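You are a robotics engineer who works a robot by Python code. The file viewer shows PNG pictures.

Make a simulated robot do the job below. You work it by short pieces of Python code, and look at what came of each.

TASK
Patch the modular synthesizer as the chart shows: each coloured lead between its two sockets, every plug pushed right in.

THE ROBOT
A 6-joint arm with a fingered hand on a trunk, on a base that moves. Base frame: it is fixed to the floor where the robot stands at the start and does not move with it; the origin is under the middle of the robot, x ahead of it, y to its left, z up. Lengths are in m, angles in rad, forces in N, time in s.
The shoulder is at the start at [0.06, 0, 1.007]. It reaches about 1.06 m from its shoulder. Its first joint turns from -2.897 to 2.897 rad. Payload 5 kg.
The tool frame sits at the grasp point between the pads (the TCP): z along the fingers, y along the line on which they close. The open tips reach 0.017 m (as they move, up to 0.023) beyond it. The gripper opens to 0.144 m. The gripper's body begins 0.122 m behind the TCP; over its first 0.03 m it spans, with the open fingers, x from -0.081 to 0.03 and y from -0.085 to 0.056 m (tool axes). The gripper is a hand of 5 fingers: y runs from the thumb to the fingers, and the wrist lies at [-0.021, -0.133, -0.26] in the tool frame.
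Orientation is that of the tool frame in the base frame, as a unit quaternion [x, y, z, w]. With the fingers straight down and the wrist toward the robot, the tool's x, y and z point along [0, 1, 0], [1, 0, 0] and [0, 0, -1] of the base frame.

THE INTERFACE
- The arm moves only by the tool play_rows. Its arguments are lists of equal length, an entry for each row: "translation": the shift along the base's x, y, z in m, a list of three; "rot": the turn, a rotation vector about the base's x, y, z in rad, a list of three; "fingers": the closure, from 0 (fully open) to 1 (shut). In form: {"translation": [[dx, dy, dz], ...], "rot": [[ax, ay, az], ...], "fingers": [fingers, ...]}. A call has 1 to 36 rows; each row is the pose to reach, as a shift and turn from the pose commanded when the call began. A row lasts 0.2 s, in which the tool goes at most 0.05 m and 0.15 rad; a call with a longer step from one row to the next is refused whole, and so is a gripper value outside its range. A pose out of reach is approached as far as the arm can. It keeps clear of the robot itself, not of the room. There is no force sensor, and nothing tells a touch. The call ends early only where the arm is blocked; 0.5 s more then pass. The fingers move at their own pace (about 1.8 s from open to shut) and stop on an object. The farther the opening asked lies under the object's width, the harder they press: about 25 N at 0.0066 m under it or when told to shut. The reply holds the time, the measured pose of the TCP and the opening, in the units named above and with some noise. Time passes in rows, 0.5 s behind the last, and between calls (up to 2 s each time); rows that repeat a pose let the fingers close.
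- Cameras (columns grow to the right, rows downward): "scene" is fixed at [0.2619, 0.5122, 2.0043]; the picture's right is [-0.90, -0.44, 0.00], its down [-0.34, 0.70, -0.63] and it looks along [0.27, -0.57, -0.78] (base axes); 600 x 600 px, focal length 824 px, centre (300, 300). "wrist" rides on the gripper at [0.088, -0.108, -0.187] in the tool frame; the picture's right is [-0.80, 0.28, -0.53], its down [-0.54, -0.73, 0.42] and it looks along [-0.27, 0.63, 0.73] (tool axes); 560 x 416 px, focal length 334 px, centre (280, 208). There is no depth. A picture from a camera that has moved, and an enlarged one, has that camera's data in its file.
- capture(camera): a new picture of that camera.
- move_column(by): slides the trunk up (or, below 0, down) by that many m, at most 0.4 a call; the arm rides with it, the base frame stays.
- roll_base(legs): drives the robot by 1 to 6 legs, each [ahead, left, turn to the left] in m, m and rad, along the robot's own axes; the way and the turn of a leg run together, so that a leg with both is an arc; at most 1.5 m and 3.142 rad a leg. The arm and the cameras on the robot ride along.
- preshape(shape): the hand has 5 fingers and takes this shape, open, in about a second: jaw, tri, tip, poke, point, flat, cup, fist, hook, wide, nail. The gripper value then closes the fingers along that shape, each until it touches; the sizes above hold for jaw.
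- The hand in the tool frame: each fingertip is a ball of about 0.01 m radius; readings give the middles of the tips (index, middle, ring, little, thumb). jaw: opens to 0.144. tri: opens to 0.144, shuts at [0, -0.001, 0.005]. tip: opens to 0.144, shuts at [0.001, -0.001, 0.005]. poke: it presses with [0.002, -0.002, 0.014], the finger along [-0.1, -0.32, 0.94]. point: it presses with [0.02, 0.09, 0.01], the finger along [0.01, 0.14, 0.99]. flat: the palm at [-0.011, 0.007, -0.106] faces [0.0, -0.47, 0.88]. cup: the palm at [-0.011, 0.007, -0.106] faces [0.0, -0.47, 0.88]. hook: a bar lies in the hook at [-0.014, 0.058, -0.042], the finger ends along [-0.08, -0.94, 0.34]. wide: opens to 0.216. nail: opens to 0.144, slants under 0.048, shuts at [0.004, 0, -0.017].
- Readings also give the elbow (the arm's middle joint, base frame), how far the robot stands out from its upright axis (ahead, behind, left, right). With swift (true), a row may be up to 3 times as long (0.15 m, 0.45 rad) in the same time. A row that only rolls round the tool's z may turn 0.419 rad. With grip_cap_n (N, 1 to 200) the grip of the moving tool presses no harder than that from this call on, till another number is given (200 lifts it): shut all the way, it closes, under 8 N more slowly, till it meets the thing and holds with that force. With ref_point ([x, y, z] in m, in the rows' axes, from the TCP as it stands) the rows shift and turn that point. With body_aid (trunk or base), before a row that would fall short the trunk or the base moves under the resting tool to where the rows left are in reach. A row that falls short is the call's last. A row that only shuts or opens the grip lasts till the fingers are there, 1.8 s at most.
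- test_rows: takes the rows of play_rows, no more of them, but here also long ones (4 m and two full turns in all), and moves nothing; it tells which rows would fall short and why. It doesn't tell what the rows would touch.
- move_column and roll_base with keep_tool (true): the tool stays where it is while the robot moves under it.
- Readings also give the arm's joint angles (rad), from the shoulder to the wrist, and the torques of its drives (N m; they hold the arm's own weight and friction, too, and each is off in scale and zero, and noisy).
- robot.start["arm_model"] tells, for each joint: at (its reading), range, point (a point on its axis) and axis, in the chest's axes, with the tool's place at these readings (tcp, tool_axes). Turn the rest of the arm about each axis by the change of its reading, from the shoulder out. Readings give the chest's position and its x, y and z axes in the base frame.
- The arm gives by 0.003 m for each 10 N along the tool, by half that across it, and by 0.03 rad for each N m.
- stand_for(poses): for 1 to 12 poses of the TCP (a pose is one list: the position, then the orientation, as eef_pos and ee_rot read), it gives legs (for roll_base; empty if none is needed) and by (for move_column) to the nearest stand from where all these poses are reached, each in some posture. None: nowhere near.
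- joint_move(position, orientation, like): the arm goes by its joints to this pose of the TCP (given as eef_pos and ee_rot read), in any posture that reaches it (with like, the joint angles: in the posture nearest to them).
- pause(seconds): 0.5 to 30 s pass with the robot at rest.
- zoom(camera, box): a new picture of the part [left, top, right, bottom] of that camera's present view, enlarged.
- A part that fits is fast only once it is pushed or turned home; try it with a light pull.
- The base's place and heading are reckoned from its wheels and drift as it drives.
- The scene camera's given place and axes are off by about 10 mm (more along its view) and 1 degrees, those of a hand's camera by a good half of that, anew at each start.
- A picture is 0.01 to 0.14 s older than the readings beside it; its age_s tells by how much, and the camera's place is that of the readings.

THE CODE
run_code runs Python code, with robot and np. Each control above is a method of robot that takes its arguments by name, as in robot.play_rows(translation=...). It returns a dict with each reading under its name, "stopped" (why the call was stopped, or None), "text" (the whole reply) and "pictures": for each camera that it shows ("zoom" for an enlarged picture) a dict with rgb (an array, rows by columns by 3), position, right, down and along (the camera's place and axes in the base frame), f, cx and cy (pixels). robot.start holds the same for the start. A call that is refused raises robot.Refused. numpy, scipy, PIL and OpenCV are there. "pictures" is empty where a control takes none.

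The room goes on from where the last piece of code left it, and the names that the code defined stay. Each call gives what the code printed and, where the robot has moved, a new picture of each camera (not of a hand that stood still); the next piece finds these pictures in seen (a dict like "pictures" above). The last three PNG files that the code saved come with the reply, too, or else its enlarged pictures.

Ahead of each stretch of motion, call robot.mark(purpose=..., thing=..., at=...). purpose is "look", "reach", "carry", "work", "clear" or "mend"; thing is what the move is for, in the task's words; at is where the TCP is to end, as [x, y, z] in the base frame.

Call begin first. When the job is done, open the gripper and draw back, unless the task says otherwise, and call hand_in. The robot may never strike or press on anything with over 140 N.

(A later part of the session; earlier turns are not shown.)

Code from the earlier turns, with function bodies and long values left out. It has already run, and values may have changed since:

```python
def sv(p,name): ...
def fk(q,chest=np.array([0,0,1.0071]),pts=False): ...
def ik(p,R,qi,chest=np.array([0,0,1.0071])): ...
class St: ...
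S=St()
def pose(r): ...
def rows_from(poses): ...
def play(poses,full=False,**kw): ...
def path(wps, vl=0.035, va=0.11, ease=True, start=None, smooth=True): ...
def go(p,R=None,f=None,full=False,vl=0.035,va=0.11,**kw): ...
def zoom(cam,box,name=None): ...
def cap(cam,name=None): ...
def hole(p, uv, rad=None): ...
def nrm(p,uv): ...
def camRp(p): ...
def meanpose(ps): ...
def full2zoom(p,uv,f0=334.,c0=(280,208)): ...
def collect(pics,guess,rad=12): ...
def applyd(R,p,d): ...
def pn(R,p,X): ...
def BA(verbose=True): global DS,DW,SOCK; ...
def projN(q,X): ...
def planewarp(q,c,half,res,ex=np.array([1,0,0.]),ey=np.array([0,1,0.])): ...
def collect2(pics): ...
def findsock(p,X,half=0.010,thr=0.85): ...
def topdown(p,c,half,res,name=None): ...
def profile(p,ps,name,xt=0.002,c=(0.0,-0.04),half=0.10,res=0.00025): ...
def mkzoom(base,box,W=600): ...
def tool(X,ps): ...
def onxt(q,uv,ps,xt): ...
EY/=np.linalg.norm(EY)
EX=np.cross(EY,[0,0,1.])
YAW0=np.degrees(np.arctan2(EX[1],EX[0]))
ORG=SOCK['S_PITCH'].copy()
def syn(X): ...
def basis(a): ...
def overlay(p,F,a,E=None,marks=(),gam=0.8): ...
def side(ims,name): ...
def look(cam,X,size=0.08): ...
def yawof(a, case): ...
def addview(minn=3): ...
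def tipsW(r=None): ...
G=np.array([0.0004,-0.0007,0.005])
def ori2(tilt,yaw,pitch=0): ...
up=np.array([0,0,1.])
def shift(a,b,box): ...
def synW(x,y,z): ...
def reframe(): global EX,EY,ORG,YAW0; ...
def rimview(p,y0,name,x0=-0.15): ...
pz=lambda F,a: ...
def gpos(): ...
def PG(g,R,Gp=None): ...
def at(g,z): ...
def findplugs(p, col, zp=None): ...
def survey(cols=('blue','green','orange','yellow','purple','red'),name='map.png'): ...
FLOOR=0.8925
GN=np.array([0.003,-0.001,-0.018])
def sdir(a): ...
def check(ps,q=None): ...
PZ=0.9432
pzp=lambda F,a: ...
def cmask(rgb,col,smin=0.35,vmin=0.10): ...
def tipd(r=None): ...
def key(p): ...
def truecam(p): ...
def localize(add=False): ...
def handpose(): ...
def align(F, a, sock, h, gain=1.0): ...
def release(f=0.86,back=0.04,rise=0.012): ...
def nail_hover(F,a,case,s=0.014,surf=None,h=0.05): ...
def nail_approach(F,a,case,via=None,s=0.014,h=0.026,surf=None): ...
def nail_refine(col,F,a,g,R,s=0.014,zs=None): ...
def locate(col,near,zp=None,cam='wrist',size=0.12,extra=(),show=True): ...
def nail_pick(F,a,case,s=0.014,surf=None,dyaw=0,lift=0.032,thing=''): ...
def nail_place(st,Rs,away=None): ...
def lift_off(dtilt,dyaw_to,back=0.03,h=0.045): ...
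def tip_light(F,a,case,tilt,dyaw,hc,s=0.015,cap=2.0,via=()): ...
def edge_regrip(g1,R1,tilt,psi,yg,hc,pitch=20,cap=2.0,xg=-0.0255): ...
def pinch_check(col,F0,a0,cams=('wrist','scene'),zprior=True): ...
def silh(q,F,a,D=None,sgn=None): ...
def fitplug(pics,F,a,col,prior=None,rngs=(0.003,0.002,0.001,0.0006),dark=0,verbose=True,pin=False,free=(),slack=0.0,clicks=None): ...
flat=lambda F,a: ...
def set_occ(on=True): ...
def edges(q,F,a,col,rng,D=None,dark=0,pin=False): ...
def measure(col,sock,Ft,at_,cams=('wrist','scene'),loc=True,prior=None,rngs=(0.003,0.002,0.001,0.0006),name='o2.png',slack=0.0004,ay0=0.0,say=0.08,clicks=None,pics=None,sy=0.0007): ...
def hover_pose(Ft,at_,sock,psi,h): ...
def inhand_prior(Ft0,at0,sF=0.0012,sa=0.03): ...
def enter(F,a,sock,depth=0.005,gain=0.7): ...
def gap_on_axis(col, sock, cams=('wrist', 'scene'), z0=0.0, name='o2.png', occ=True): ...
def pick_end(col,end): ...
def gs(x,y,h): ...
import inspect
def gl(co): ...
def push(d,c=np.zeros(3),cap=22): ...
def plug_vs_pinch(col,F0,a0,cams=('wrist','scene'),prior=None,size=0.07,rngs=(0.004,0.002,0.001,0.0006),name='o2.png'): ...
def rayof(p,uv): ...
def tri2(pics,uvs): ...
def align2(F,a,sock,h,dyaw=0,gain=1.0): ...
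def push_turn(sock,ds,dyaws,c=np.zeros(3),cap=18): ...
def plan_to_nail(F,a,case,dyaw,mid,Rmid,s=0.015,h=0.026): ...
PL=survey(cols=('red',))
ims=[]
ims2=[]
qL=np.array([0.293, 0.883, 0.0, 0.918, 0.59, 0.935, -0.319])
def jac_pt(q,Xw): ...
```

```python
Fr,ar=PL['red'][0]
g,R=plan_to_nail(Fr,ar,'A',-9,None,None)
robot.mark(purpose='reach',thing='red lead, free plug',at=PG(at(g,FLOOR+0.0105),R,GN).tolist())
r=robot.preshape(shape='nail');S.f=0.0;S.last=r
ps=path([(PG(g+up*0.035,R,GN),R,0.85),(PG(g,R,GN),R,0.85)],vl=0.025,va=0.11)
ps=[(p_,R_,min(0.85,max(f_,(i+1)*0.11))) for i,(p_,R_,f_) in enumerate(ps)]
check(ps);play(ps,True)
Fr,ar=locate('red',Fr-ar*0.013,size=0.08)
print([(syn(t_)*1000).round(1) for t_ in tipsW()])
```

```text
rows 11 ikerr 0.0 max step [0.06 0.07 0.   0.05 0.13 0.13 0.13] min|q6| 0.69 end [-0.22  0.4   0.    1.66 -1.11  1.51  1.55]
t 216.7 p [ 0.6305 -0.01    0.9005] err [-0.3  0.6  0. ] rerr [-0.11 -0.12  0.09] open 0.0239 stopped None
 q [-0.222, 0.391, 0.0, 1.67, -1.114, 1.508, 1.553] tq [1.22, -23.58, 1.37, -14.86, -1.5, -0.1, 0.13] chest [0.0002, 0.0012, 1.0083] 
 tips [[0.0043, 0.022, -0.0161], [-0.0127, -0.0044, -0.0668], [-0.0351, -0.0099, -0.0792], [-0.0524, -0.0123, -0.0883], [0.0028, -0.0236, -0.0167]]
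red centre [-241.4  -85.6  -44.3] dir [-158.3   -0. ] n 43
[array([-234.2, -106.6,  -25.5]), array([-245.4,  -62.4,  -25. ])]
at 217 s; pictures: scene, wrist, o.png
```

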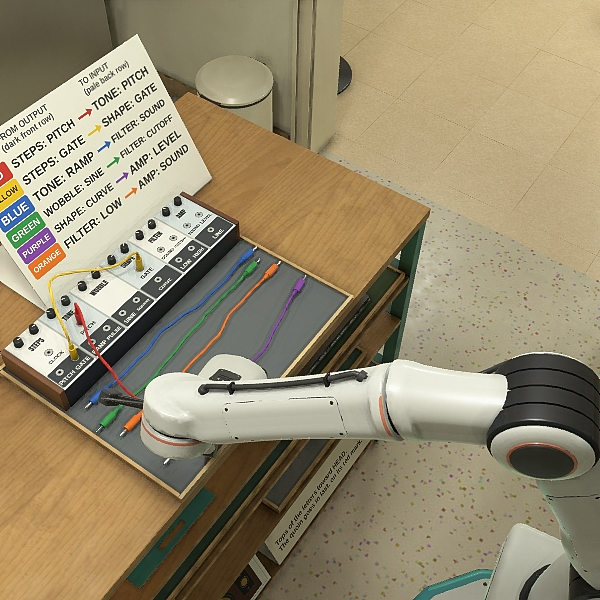

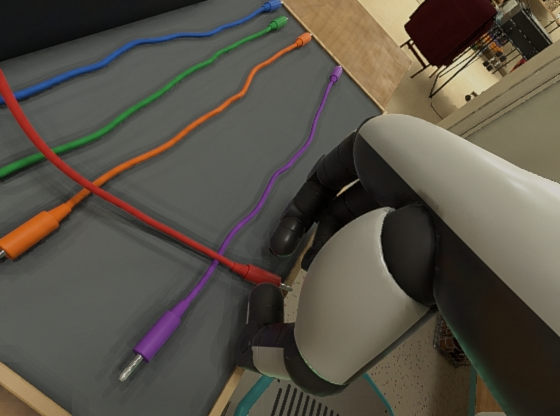

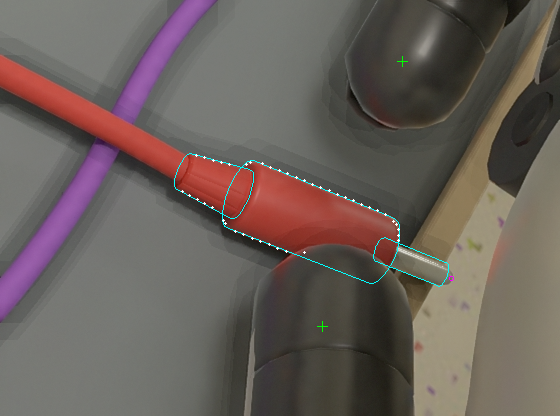

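```python
ok=nail_pick(Fr,ar,'A',s=0.015,dyaw=-9,thing='red lead, second plug')
if ok:
    st=at(synW(0.002,-0.348,0),PZ);Rs=ori2(4,YAW0+8,0);R1=ori2(0,YAW0-42)
    robot.mark(purpose='carry',thing='red lead, second plug: to the panel for a pin-down grip',at=PG(st+up*0.0118,Rs,GN).tolist())
    ps=path([(PG(synW(-0.16,-0.235,0.035),R1,GN),R1,1),(PG(st+up*0.028,Rs,GN),Rs,1)],vl=0.022,va=0.11);check(ps)
    play(ps,True);print(tipd())
    w=look('wrist',st+up*0.02,0.14);sc=zoom('scene',[30,170,330,470])
    side([overlay(i,None,None,None,gam=0.7) for i in (w,sc)],'o2.png')
```

```text
rows 4 ikerr 0.0 max step [0.   0.02 0.   0.   0.01 0.02 0.01] min|q6| 1.47 end [-0.22  0.41  0.    1.68 -1.11  1.47  1.58]
t 217.6 p [ 0.6317 -0.0108  0.8853] err [ 0.5 -0.3  0.3] rerr [-0.11 -0.    0.27] open 0.0226 stopped None
t 219.3 p [ 0.6317 -0.0107  0.8851] err [ 0.5 -0.2  0.1] rerr [-0.11 -0.    0.27] open 0.0067 stopped None
t 220.6 p [ 0.6319 -0.0097  0.9164] err [ 0.7  0.8 -0.6] rerr [-0.11 -0.    0.27] open 0.0045 stopped None
 q [-0.22, 0.375, 0.0, 1.651, -1.121, 1.538, 1.511] tq [0.92, -22.77, 1.38, -15.87, -1.66, -0.01, 0.15] chest [0.0003, 0.0012, 1.0082] 
 tips [[0.0045, 0.012, -0.0166], [-0.0112, -0.0043, -0.081], [-0.0357, -0.007, -0.0909], [-0.0524, -0.0089, -0.0983], [0.0032, -0.0134, -0.0176]]
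tips 0.025452897673938817
rows 20 ikerr 0.0 max step [0.05 0.1  0.   0.16 0.12 0.09 0.2 ] min|q6| 0.72 end [ 0.45  0.91  0.    0.71 -0.03  1.08 -0.86]
t 225.1 p [ 0.8371 -0.3086  0.9524] err [ 1.3  0.4 -1.1] rerr [-0.13  0.06 -0.29] open 0.0045 stopped None
 q [0.45, 0.899, 0.0, 0.724, -0.026, 1.073, -0.848] tq [1.03, -35.61, 1.48, -19.16, 0.57, -1.59, 0.25] chest [0.0017, -0.0001, 1.0079] 
 tips [[0.0045, 0.012, -0.0166], [-0.0112, -0.0043, -0.081], [-0.0357, -0.007, -0.0909], [-0.0524, -0.0089, -0.0983], [0.0032, -0.0134, -0.0176]]
0.025452897673938817
at 225 s; pictures: scene, wrist, o.png, o2.png
```

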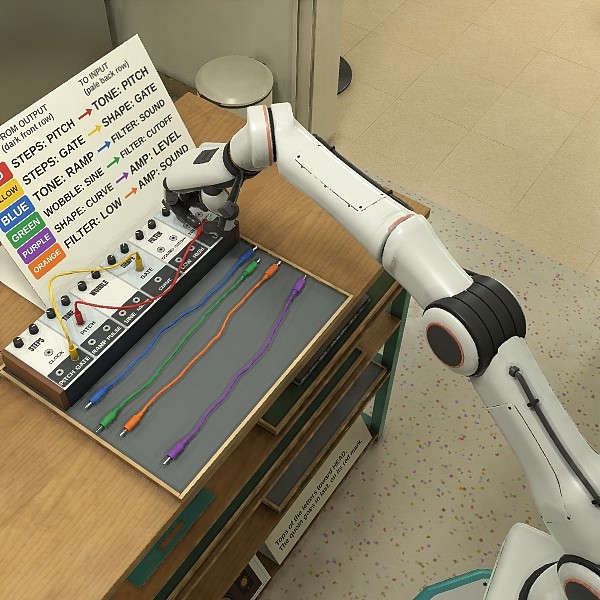

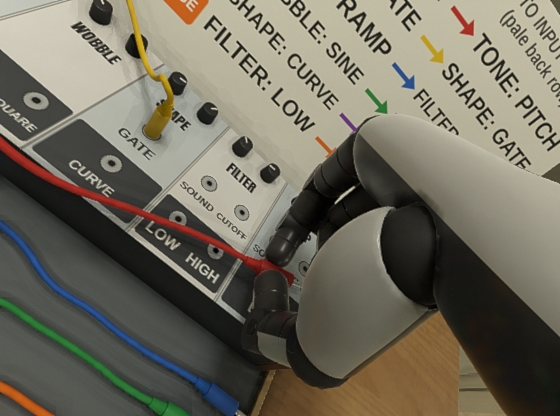

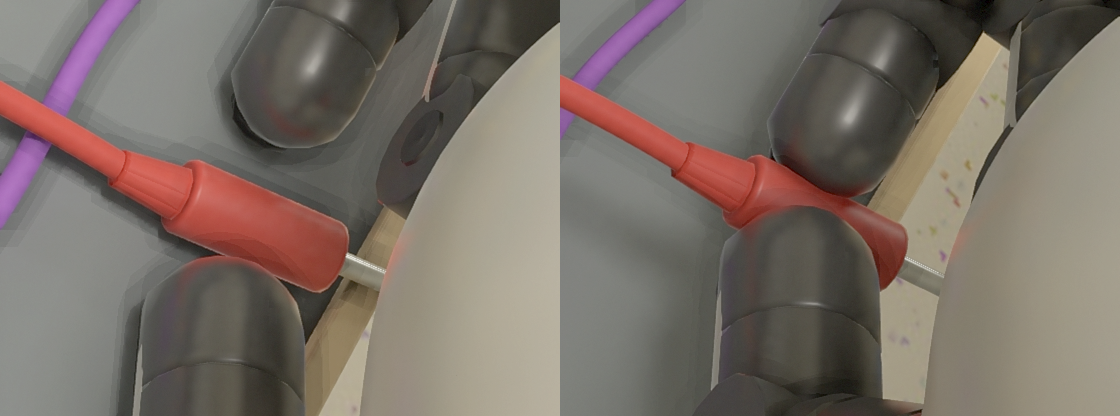

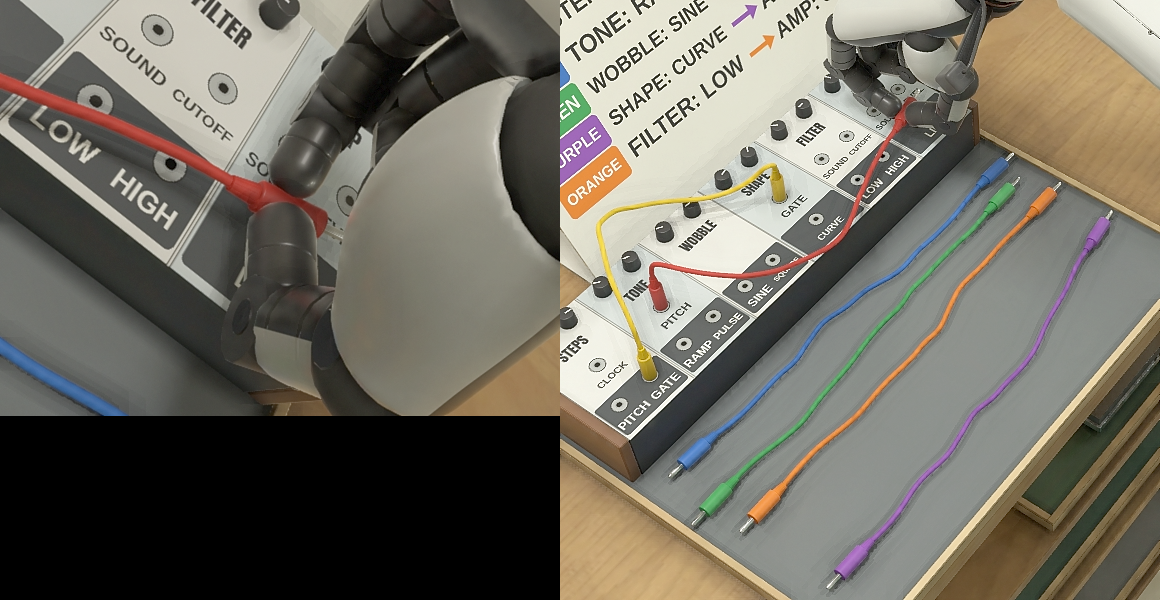

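```python
st=at(synW(0.000,-0.345,0),PZ)
ps=path([(PG(st+up*0.0122,Rs,GN),Rs,1.0)],vl=0.008);ps+=[(ps[-1][0],Rs,0.83)]
play(ps,True)
Fr,ar=locate('red',st,zp=ORG[2]+0.0058,size=0.08)
print('rel yaw A',yawof(ar,'A')-YAW0,[(syn(t_)*1000).round(1) for t_ in tipsW()])
```

```text
t 228.5 p [ 0.8356 -0.3055  0.9376] err [ 1.3  0.2 -0.1] rerr [0.19 0.07 0.19] open 0.0247 stopped None
 q [0.45, 0.881, 0.0, 0.792, 0.009, 1.016, -0.855] tq [0.86, -34.6, 1.46, -18.69, 0.47, -1.26, 0.24] chest [0.0017, -0.0002, 1.0079] 
 tips [[0.0032, 0.0218, -0.0164], [-0.0123, -0.0069, -0.0672], [-0.0348, -0.0099, -0.0788], [-0.0519, -0.0117, -0.088], [0.0026, -0.0236, -0.0177]]
red centre [  -2.  -348.3    5.8] dir [-66.   -0.1] n 49
rel yaw A 24.029189281041337 [array([  23.8, -341.3,   11.6]), array([ -21. , -348.3,   13. ])]
at 229 s; pictures: scene, wrist, o.png
```

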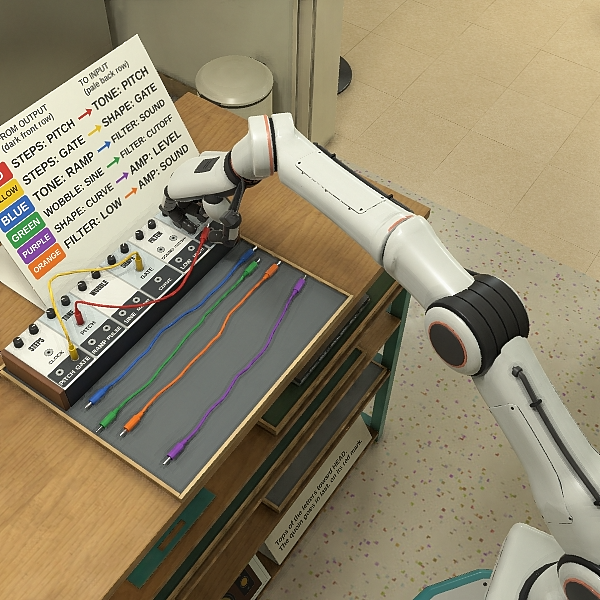

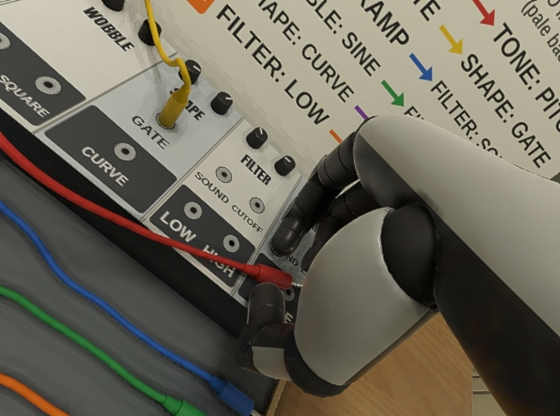

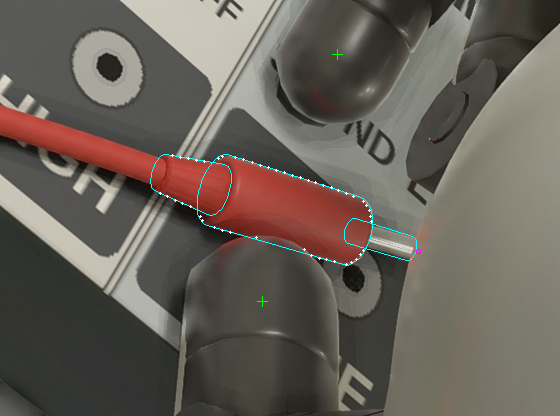

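```python
lift_off(18,YAW0+12)
r=robot.preshape(shape='tip');S.f=0.0;S.last=r
Fr,ar=locate('red',Fr-ar*0.013,zp=ORG[2]+0.0058,size=0.1)
Rv=ori2(42,YAW0+15)
gq=at(Fr-ar*0.016,PZ+0.0112)
g,R=tip_light(Fr,ar,'A',56,-8,0.0112,s=0.016,via=[(PG(gq+up*0.045-EX*0.015,Rv),Rv,0.8)])
F2,a2=locate('red',g,zp=ORG[2]+0.0058,size=0.07)
print([(syn(t)*1000).round(1) for t in tipsW()],(syn(F2-a2*0.016)*1000).round(1),(syn(g)*1000).round(1))
```

```text
rows 6 ikerr 0.0 max step [0.02 0.08 0.   0.11 0.04 0.08 0.02] min|q6| 0.82 end [ 0.39  0.65  0.    1.08 -0.15  0.82 -0.81]
t 230.2 p [ 0.8052 -0.3017  0.982 ] err [ 0.6 -0.3 -0.7] rerr [ 0.02 -0.3   0.18] open 0.0247 stopped None
red centre [  -3.1 -347.2    5.4] dir [-65.8  -0.3] n 56
rows 10 ikerr 0.0 max step [0.03 0.03 0.   0.05 0.3  0.07 0.26] min|q6| 0.5 end [ 0.19  0.59  0.    1.44 -1.65  0.52  0.45]
t 233.9 p [ 0.8302 -0.2967  0.9724] err [ 1.  -0.3  0.8] rerr [ 0.12 -0.12  0.12] open 0.022 stopped None
 q [0.187, 0.586, 0.0, 1.45, -1.655, 0.515, 0.459] tq [1.15, -30.76, 1.57, -18.58, -0.91, 0.13, 0.35] chest [0.0016, 0.0004, 1.0079] 
 tips [[0.0009, 0.02, 0.0056], [-0.0123, -0.0069, -0.0672], [-0.0344, -0.0096, -0.0776], [-0.051, -0.0119, -0.0877], [0.0006, -0.0239, 0.0042]]
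red centre [  -3.1 -348.     5.3] dir [-64.8  -0.4] n 40
[array([  16.7, -339. ,   27.1]), array([ -25.7, -350.4,   26.5])] [  -4.4 -345.3    5.3] [  -4.3 -344.5   12.3]
at 234 s; pictures: scene, wrist, o.png
```

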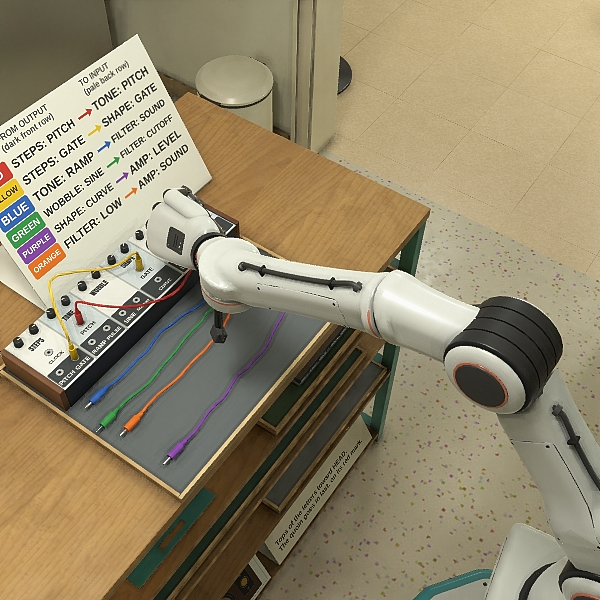

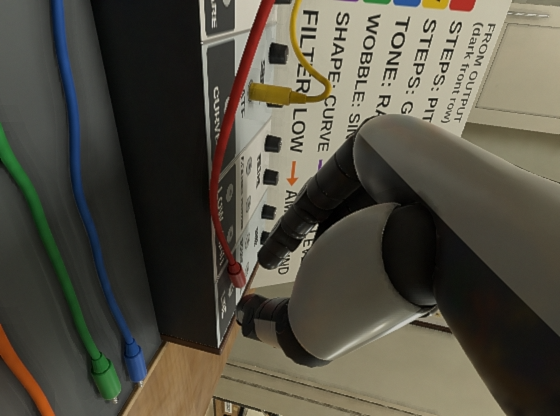

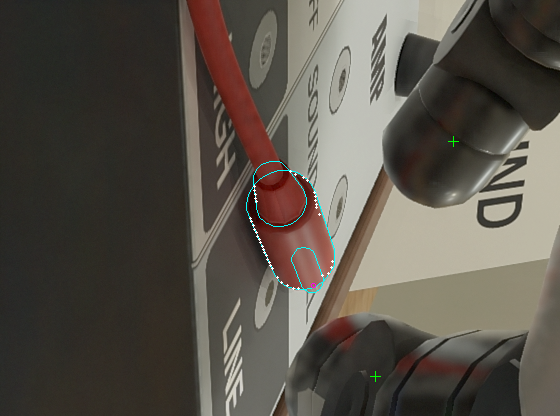

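```python
def edge_regrip(g1,R1,tilt,psi,yg,hc,pitch=26,cap=2.5,xg=-0.0265,zg=0.0050):
    ps=path([(PG(g1+up*0.006,R1),R1,0.86),(PG(g1,R1),R1,0.86)],vl=0.007)
    ps+=[(PG(g1,R1),R1,0.98)]
    play(ps,grip_cap_n=cap)
    wa=zoom('wrist',[225,235,305,325])
    R2=ori2(tilt,YAW0+psi,3);g2=at(synW(xg+0.0015,yg,0),PZ+hc)
    R3=ori2(tilt,YAW0+psi,pitch);g3=at(synW(xg,yg,0),PZ+zg)
    robot.mark(purpose='work',thing='slide the plug to the panel edge for a centred grip',at=PG(g3,R3).tolist())
    ps=path([(PG(g2,R2),R2,0.98)],vl=0.008,va=0.10)
    ps2=[(p,R,0.95) for p,R,f in path([(PG(g3,R3),R3,0.95)],va=0.10,start=ps[-1])]
    check(ps+ps2);play(ps)
    wb=zoom('wrist',[225,235,305,325])
    play(ps2,True)
    wc=zoom('wrist',[225,235,305,325])
    side([overlay(i,None,None,None,[(tipsW()[0]+tipsW()[1])/2] if i is wc else [],gam=0.7).crop((60,0,460,416)) for i in (wa,wb,wc)],'o.png')
    print('tips',[(syn(t)*1000).round(1) for t in tipsW()],'cam h over tray',round((cap_pos()[2]-FLOOR)*1000))
    return g3,R3
def cap_pos():
    P,R=pose(S.last);return P+R@np.array([0.088,-0.108,-0.187])
g3,R3=edge_regrip(g,R,56,10,-0.343,0.0112)
```

```text
t 236.3 p [ 0.8287 -0.2952  0.9581] err [-0.5  1.2  0.5] rerr [ 0.12 -0.12  0.12] open 0.0047 stopped None
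rows 12 ikerr 0.0 max step [0.01 0.01 0.   0.05 0.18 0.06 0.21] min|q6| 0.52 end [ 0.17  0.57  0.    1.72 -2.55  0.88  1.47]
t 237.8 p [ 0.811  -0.2909  0.9579] err [1.7 1.  0.3] rerr [-0.08  0.07  0.1 ] open 0.0041 stopped None
t 239.7 p [ 0.8083 -0.2917  0.9505] err [ 1.8  0.1 -0.8] rerr [-0.15 -0.06  0.18] open 0.0086 stopped None
 q [0.168, 0.571, 0.0, 1.73, -2.553, 0.885, 1.477] tq [0.93, -27.46, 1.45, -16.67, -0.86, 2.41, 0.34] chest [0.0015, 0.0004, 1.0079] 
 tips [[0.0021, 0.016, 0.0058], [-0.0122, -0.0042, -0.0729], [-0.0356, -0.0084, -0.0852], [-0.0519, -0.0115, -0.0933], [0.0001, -0.0161, 0.0052]]
tips [array([  -9.2, -339.6,   10.9]), array([ -38.3, -345.5,   -1.4])] cam h over tray 38
at 240 s; pictures: scene, wrist, o.png
```

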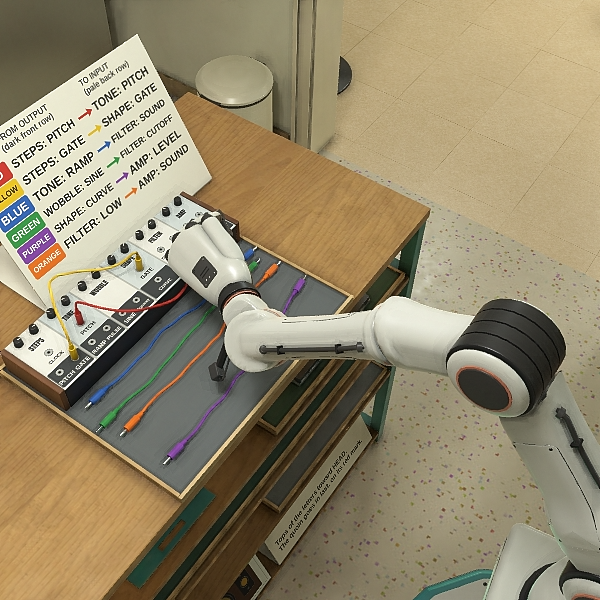

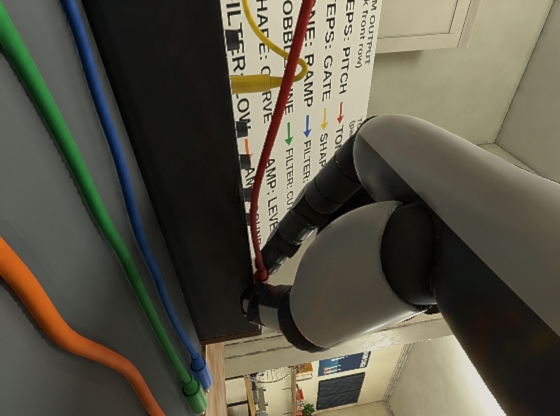

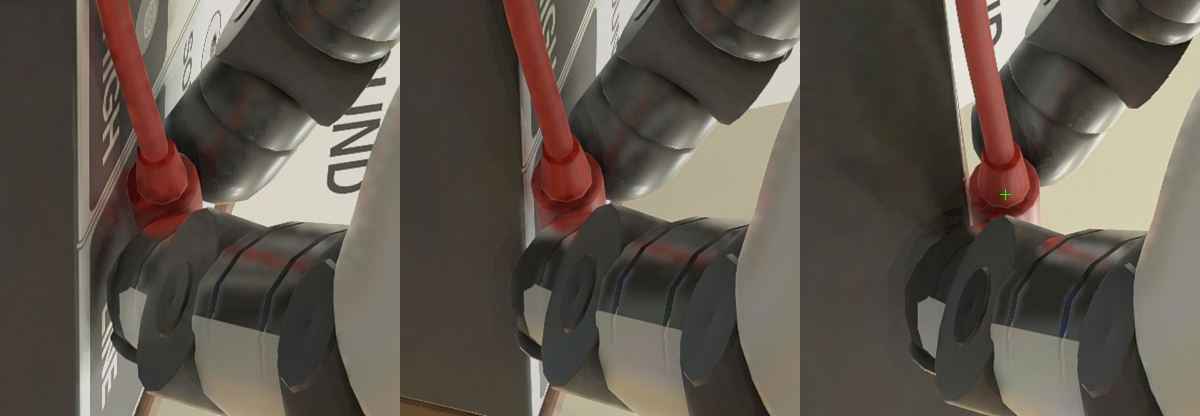

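```python
r=play([(S.p,S.R,1.0)],True,grip_cap_n=10)
Ri=ori2(-34,YAW0-12,0)
robot.mark(purpose='carry',thing='red lead, second plug to STEPS: PITCH',at=PG(SOCK['S_PITCH']+up*0.017,Ri).tolist())
Rm=ori2(50,YAW0+6,18)
r=play(path([(PG(g3+up*0.025+EY*0.008-EX*0.004,Rm),Rm,1.0)],vl=0.012),True,grip_cap_n=14)
wa=zoom('wrist',[225,235,305,325]);print(tipd())
if tipd()>0.021:
    Rq=ori2(-5,YAW0-6,4)
    ps=path([(PG(synW(-0.095,-0.19,0.055),Rq),Rq,1.0),(PG(synW(-0.085,-0.04,0.06),Ri),Ri,1.0),(PG(synW(-0.05,0.008,0.052),Ri),Ri,1.0)],vl=0.024,va=0.11);check(ps)
    r=play(ps,True)
    wb=zoom('wrist',[225,235,305,325]);sc=zoom('scene',[0,210,240,450])
    side([overlay(i,None,None,gam=0.6) for i in (wa,wb)],'o.png');sv(sc,'o2.png')
```

```text
t 241.3 p [ 0.8076 -0.2933  0.9515] err [ 1.1 -1.5  0.2] rerr [-0.12  0.13  0.18] open 0.0071 stopped None
 q [0.171, 0.571, 0.0, 1.73, -2.555, 0.883, 1.478] tq [1.26, -28.65, 1.52, -16.63, -0.98, 2.6, 0.35] chest [0.0014, 0.0004, 1.0079] 
 tips [[0.0008, 0.0131, 0.0057], [-0.0112, -0.0039, -0.082], [-0.0351, -0.0068, -0.0916], [-0.0527, -0.0082, -0.0998], [0.0006, -0.0135, 0.0038]]
t 242.7 p [ 0.8054 -0.2831  0.9754] err [ 1.1  0.5 -1.4] rerr [-0.22  0.12 -0.04] open 0.0083 stopped None
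 q [0.159, 0.511, 0.0, 1.627, -2.068, 0.675, 1.101] tq [1.0, -28.7, 1.37, -18.25, -1.14, 1.49, 0.36] chest [0.0015, 0.0004, 1.0078] 
 tips [[0.0017, 0.0126, 0.0053], [-0.0116, -0.0032, -0.0831], [-0.0356, -0.0059, -0.0932], [-0.0527, -0.0082, -0.0998], [0.0003, -0.0127, 0.0045]]
0.025351331325987596
rows 20 ikerr 0.0 max step [0.03 0.04 0.   0.05 0.28 0.07 0.2 ] min|q6| 0.46 end [ 0.09  0.47  0.    1.44  0.47  0.57 -0.12]
t 247.2 p [0.8348 0.0522 0.9977] err [ 0.1  0.3 -0.3] rerr [0.14 0.02 0.45] open 0.008 stopped None
 q [0.096, 0.471, 0.0, 1.447, 0.485, 0.576, -0.136] tq [1.13, -28.8, 1.45, -18.9, 0.54, -1.65, 0.06] chest [0.0017, 0.0003, 1.0078] 
 tips [[0.0017, 0.0126, 0.0053], [-0.0116, -0.0032, -0.0831], [-0.0356, -0.0059, -0.0932], [-0.0527, -0.0082, -0.0998], [0.0003, -0.0127, 0.0045]]
at 247 s; pictures: scene, wrist, o.png, o2.png
```

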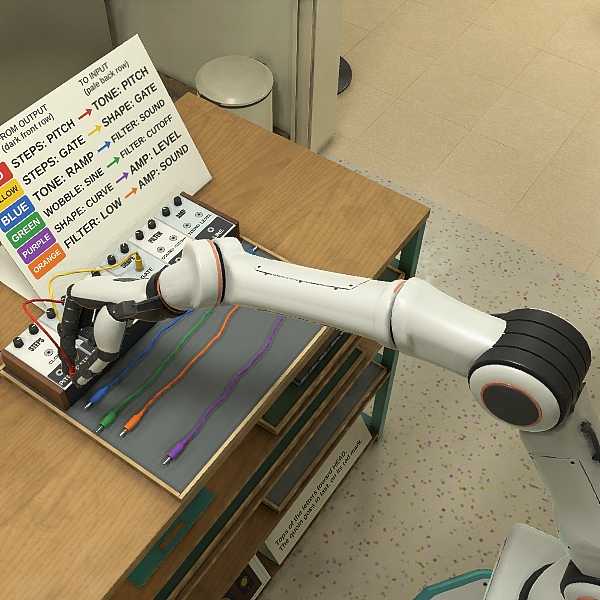

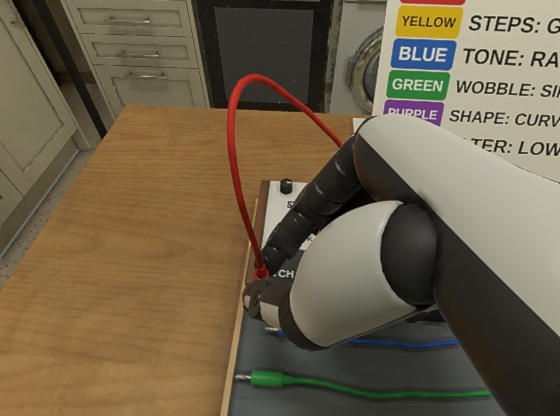

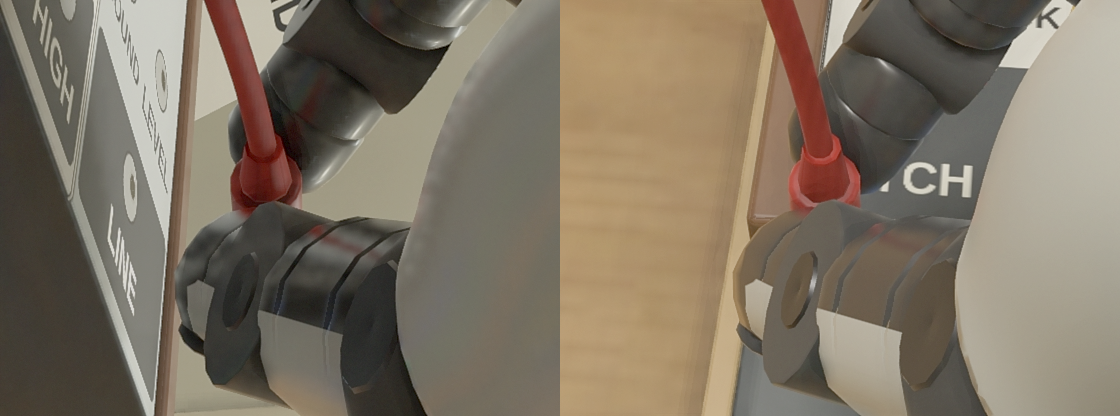

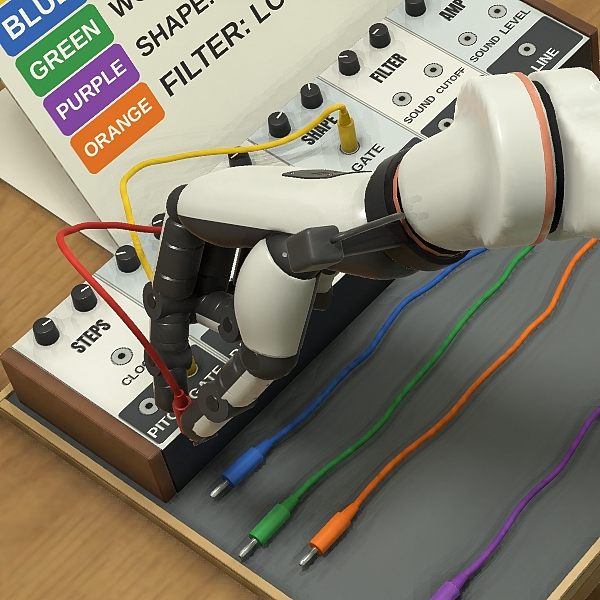

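```python
at0=np.array([-0.56,0.02,0.83]);at0/=np.linalg.norm(at0);Ft0=G+at0*0.017
Ft,at_,F,a_=measure('red',None,Ft0,at0,prior=inhand_prior(Ft0,at0,sF=0.003,sa=0.08),slack=0.0008,say=0.2,sy=0.002,loc=False)
```

```text
red F [0.8345 0.0566 0.9761] a [-0.0057  0.0092 -0.9999] n [16, 22] mad 0.29 sd mm [0.98 0.27 1.28] deg [1.  0.3] {} [[-1.2 -0.2 -0.6]]
tool F [-0.0088 -0.0018  0.0202] a [-0.5554 -0.0074  0.8315] in-hand angle 56.3 pinch from front 17.7 offset [ 0.7 -0.9  0.4]
at 247 s; pictures: o2.png
```

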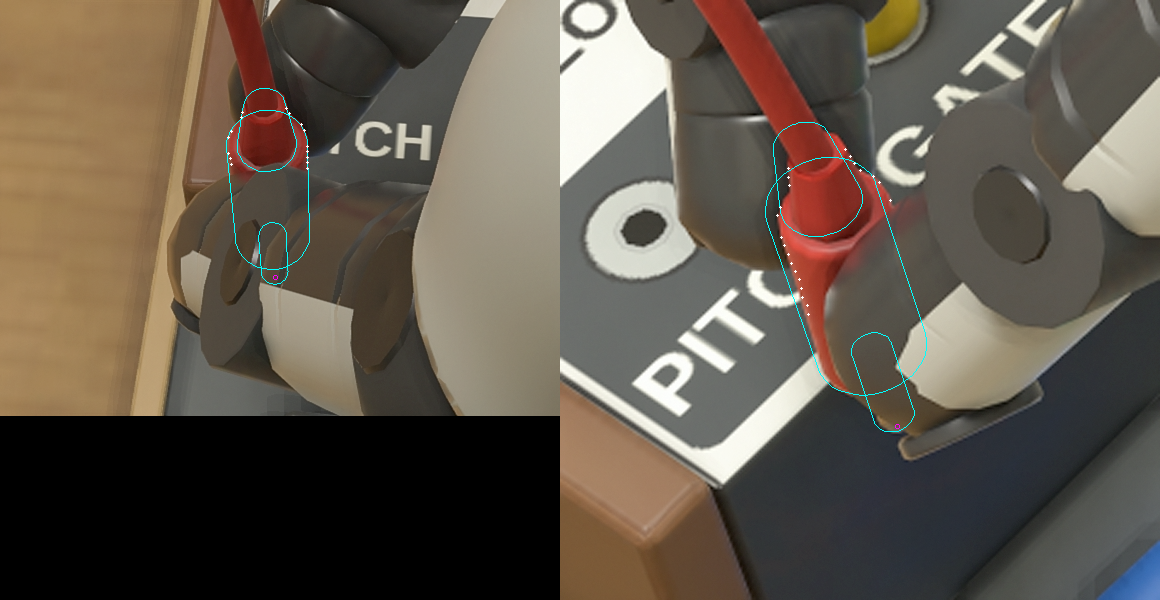

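```python
Ph,Rh=hover_pose(Ft,at_,'S_PITCH',-3,0.0055)
ps=path([(S.p*0.3+Ph*0.7+up*0.004,Rh,1.0),(Ph+up*0.002,Rh,1.0)],vl=0.012)+[(Ph,Rh,1.0)];check(ps)
play(ps,True)
Ft1,at1,F,a_=measure('red','S_PITCH',Ft,at_,prior=inhand_prior(Ft,at_,sF=0.0015,sa=0.06),slack=0.0006,say=0.2,sy=0.002)
```

```text
rows 8 ikerr 0.0 max step [0.01 0.05 0.   0.08 0.01 0.06 0.07] min|q6| 0.58 end [ 0.15  0.71  0.    1.11  0.5   0.8  -0.37]
t 249.1 p [0.8857 0.0356 0.9819] err [ 1.4 -0.1 -1.4] rerr [-0.02 -0.22  0.06] open 0.0081 stopped None
 q [0.148, 0.703, 0.0, 1.122, 0.51, 0.794, -0.377] tq [1.23, -33.01, 1.45, -18.57, 0.88, -1.14, 0.04] chest [0.0019, 0.0002, 1.0078] 
 tips [[0.0017, 0.0126, 0.0053], [-0.0116, -0.0032, -0.0831], [-0.0356, -0.0059, -0.0932], [-0.0527, -0.0082, -0.0998], [0.0003, -0.0127, 0.0045]]
sockets seen ['CLOCK', 'PULSE', 'SINE']
dv mrad/mm [-1.3 -0.5  1.  -0.7  1.  -0.4] rms 0.14
red F [0.8849 0.039  0.96  ] a [ 0.0202 -0.008  -0.9998] n [15, 30] mad 0.22 sd mm [0.62 0.25 0.82] deg [0.8 0.2] {} [[-0.2 -0.1 -0.1]]
tool F [-0.0096 -0.0002  0.0192] a [-0.5594  0.0117  0.8288] in-hand angle 56.0 pinch from front 17.4 offset [-0.3  0.3 -0.2]
tip-socket mm (syn) [ 1.83 -0.76  3.93] tilt deg [ 1.2 -0.3]
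at 249 s; pictures: scene, wrist, o2.png
```

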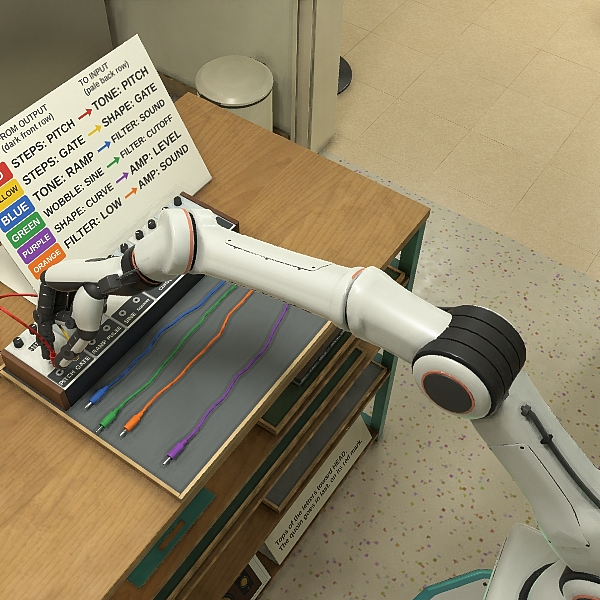

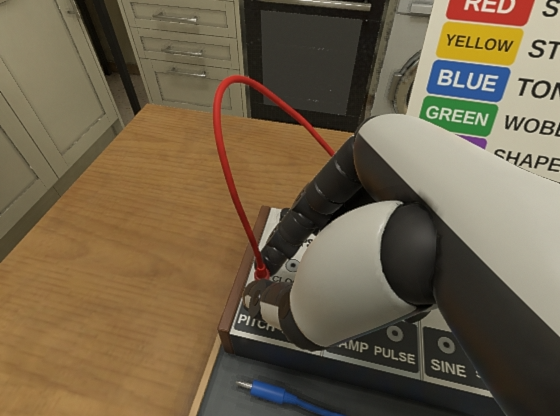

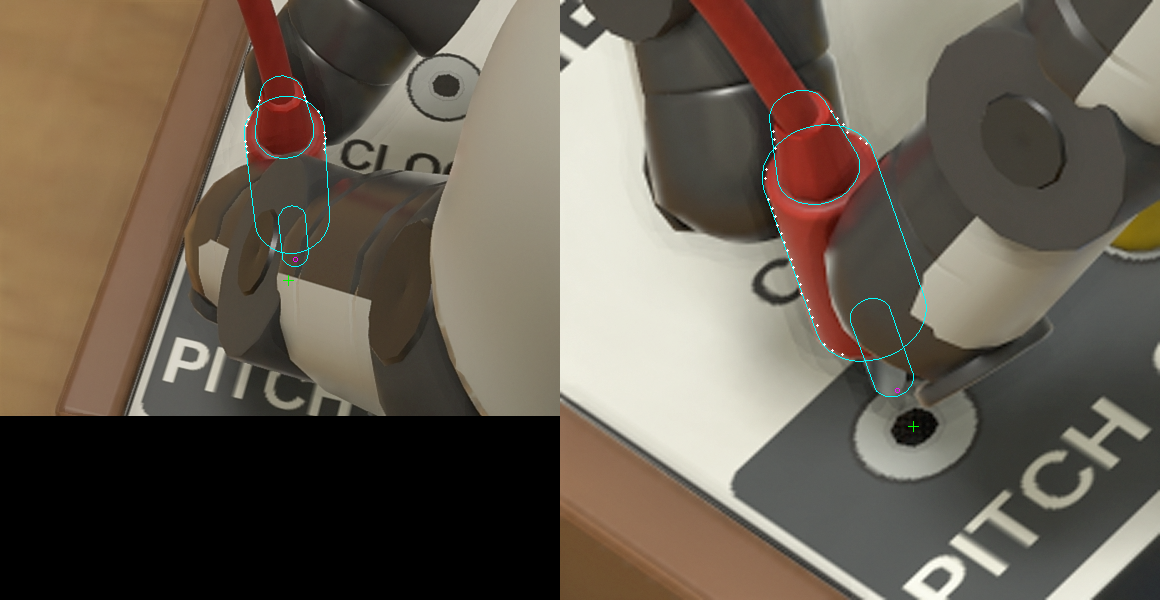

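```python
Ft,at_=Ft1,at1
c=-EX*0.0019+EY*0.0009
p0=S.p.copy()
robot.mark(purpose='work',thing='red plug into STEPS: PITCH',at=(p0+c-up*0.02).tolist())
play([(p0+c*k_-up*d,S.R,1.0) for k_,d in ((0.8,0.0005),(1,0.002),(1,0.004),(1,0.0065),(1,0.009))],True)
Ft1,at1,F,a_=measure('red','S_PITCH',Ft,at_,prior=inhand_prior(Ft,at_,sF=0.0015,sa=0.06),slack=0.0006,say=0.2,sy=0.002)
```

```text
t 250.4 p [0.8835 0.0359 0.9742] err [ 1.  -1.  -0.1] rerr [-0.1  -0.29  0.03] open 0.0083 stopped None
 q [0.145, 0.698, 0.0, 1.15, 0.536, 0.768, -0.394] tq [1.02, -31.25, 1.31, -17.26, 0.72, -0.83, -0.01] chest [0.0018, 0.0002, 1.0078] 
 tips [[0.0017, 0.0126, 0.0053], [-0.0116, -0.0032, -0.0831], [-0.0356, -0.0059, -0.0932], [-0.0527, -0.0082, -0.0998], [0.0003, -0.0127, 0.0045]]
sockets seen ['PULSE']
red F [0.883  0.0395 0.9513] a [ 0.0303 -0.0394 -0.9988] n [18, 31] mad 0.27 sd mm [0.6  0.22 0.81] deg [0.7 0.3] {} [[-0.1  0.1 -0.1]]
tool F [-0.0098 -0.0015  0.0209] a [-0.5815  0.0248  0.8132] in-hand angle 54.4 pinch from front 18.9 offset [ 0.7 -1.2  0.6]
tip-socket mm (syn) [ 0.12 -0.92 -4.78] tilt deg [ 2. -2.]
at 250 s; pictures: scene, wrist, o2.png
```

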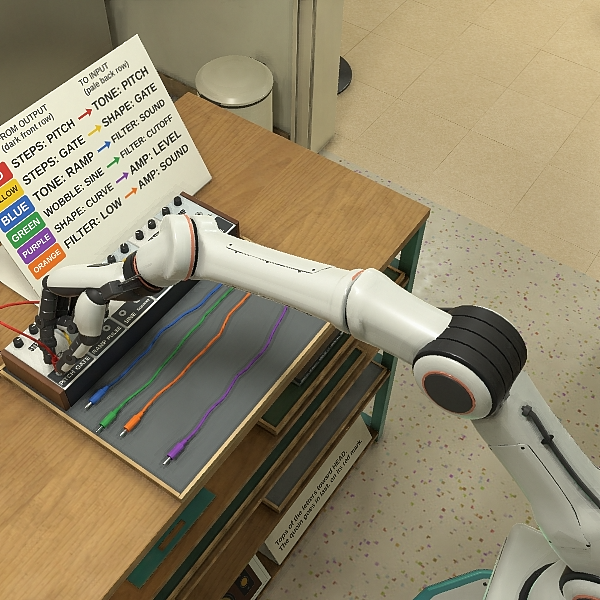

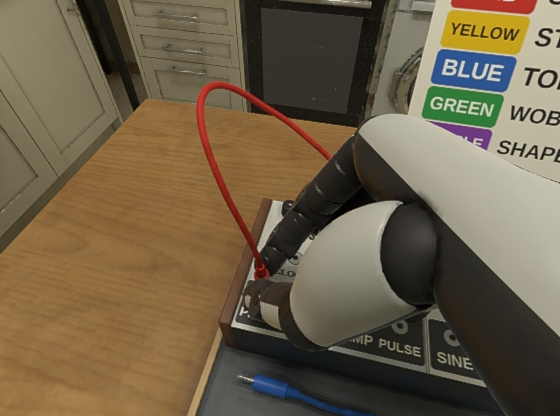

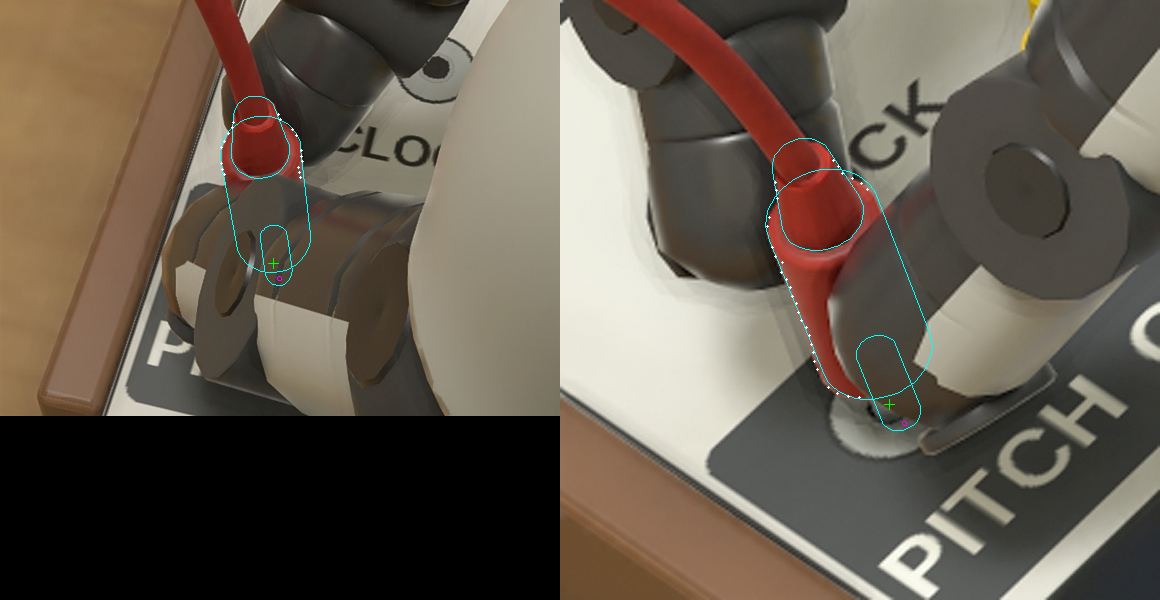

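```python
push_turn('S_PITCH',[0.002,0.004,0.0055,0.008,0.011,0.014,0.0165],[-3,-8,-13,-15,-15,-15,-15],c=EX*0.0003-EY*0.0003)
print(tipd())
Ft2,at2,F,a_=measure('red','S_PITCH',Ft-at_*0.001,at_,prior=inhand_prior(Ft,at_,sF=0.003,sa=0.08),slack=0.0006,say=0.3,sy=0.003,name='o.png')
g1=gap_on_axis('red','S_PITCH',cams=('scene',),z0=0.0)
```

```text
t 252.2 p [0.8839 0.0341 0.964 ] err [ 2.2 -2.6  6.2] rerr [ 0.25 -0.23  0.12] open 0.0073 stopped None
 q [0.082, 0.604, 0.0, 1.332, 0.38, 0.478, 0.077] tq [0.08, -22.94, 1.51, -12.35, -0.24, -0.77, -0.22] chest [-0.0001, 0.0006, 1.0081] 
 tips [[0.0031, 0.0134, 0.006], [-0.0118, -0.0021, -0.083], [-0.0356, -0.0059, -0.0932], [-0.0527, -0.0082, -0.0998], [0.0012, -0.0126, 0.0041]]
0.026138477384882237
sockets seen []
red F [0.8833 0.04   0.9424] a [-0.0145 -0.0045 -0.9999] n [19, 20] mad 0.28 sd mm [0.89 0.3  1.16] deg [1.2 0.4] {} [[-0.4 -0.4 -0. ]]
tool F [-0.0079 -0.0033  0.0207] a [-0.5687 -0.0201  0.8223] in-hand angle 55.3 pinch from front 17.7 offset [ 1.7 -2.3  1.1]
tip-socket mm (syn) [ -0.37  -0.   -13.72] tilt deg [-0.8 -0.4]
red S_PITCH gap mm 0.16 tilt [-0.   0.1] n [20]
at 252 s; pictures: scene, wrist, o.png, o2.png
```

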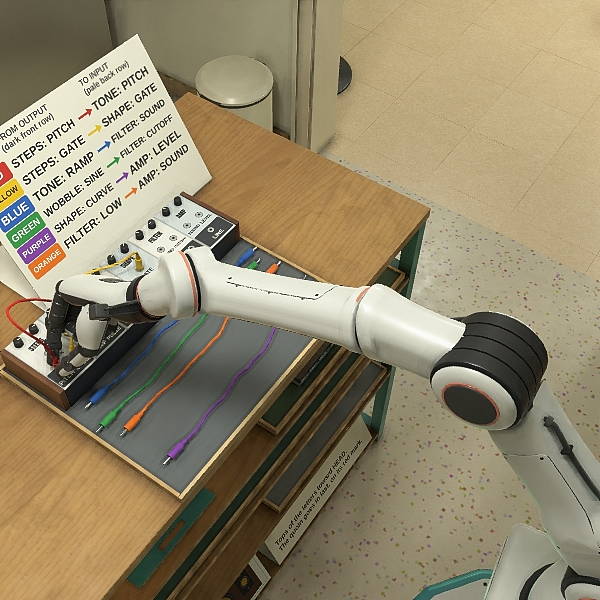

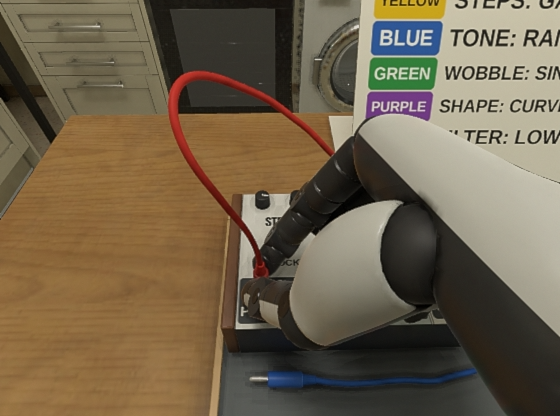

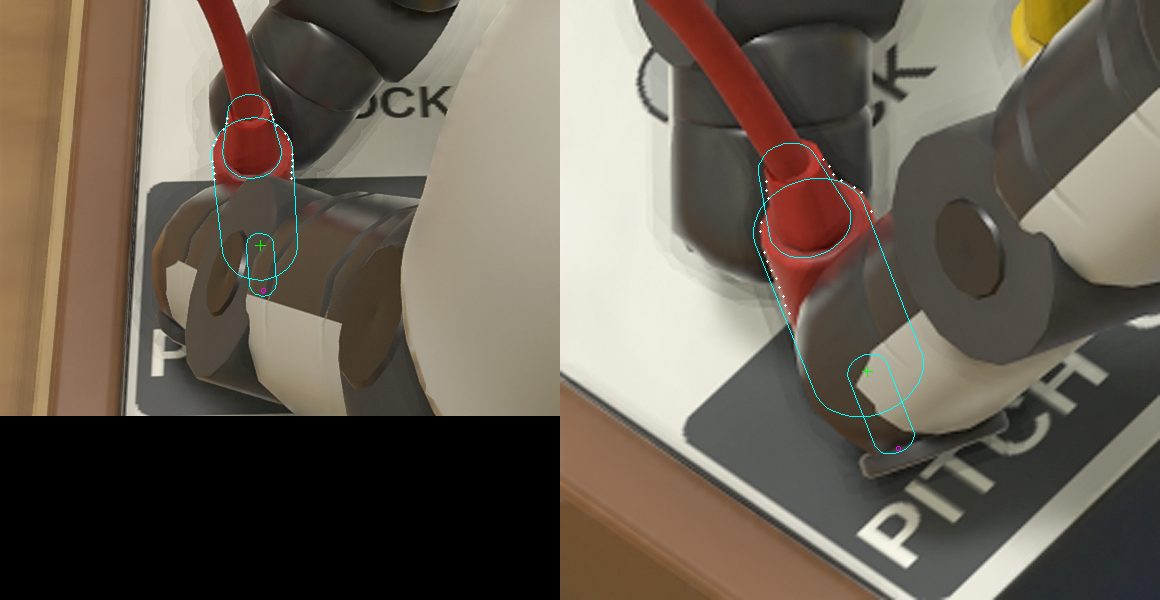

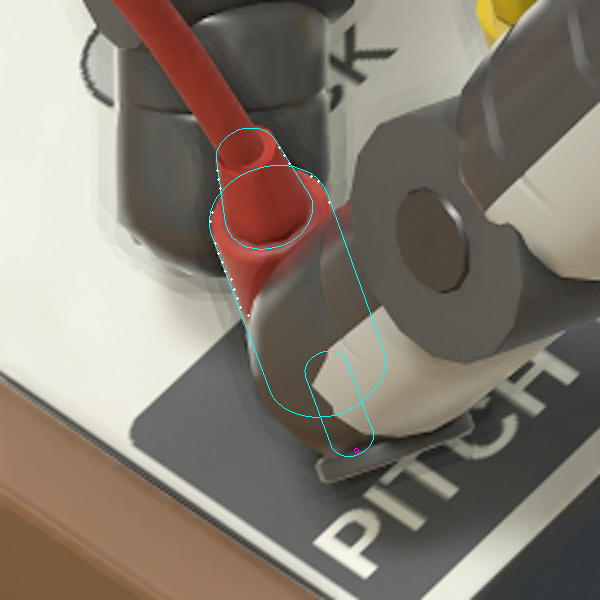

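```python
sa=look('scene',SOCK['S_PITCH']+up*0.025,0.03)
p0=S.p.copy()
play([(p0-up*d,S.R,1.0) for d in (0.002,0.004,0.0055)],True,grip_cap_n=22)
sb=look('scene',SOCK['S_PITCH']+up*0.025,0.03)
g1=gap_on_axis('red','S_PITCH',cams=('scene',),z0=0.0)
side([overlay(i,SOCK['S_PITCH'],-up) for i in (sa,sb)],'o.png')
```

```text
t 253.0 p [0.8827 0.0348 0.9629] err [ 1.  -1.9 10.6] rerr [ 0.32 -0.61  0.2 ] open 0.0079 stopped None
 q [0.082, 0.604, 0.0, 1.337, 0.4, 0.468, 0.063] tq [1.89, -17.02, 1.52, -8.59, -0.93, -0.31, -0.59] chest [-0.0003, 0.0008, 1.0082] 
 tips [[0.0027, 0.0132, 0.0047], [-0.0118, -0.0021, -0.083], [-0.0356, -0.0059, -0.0932], [-0.0527, -0.0082, -0.0998], [0.0012, -0.0126, 0.0041]]
red S_PITCH gap mm -0.63 tilt [0.2 0.5] n [21]
at 253 s; pictures: scene, wrist, o2.png, o.png
```

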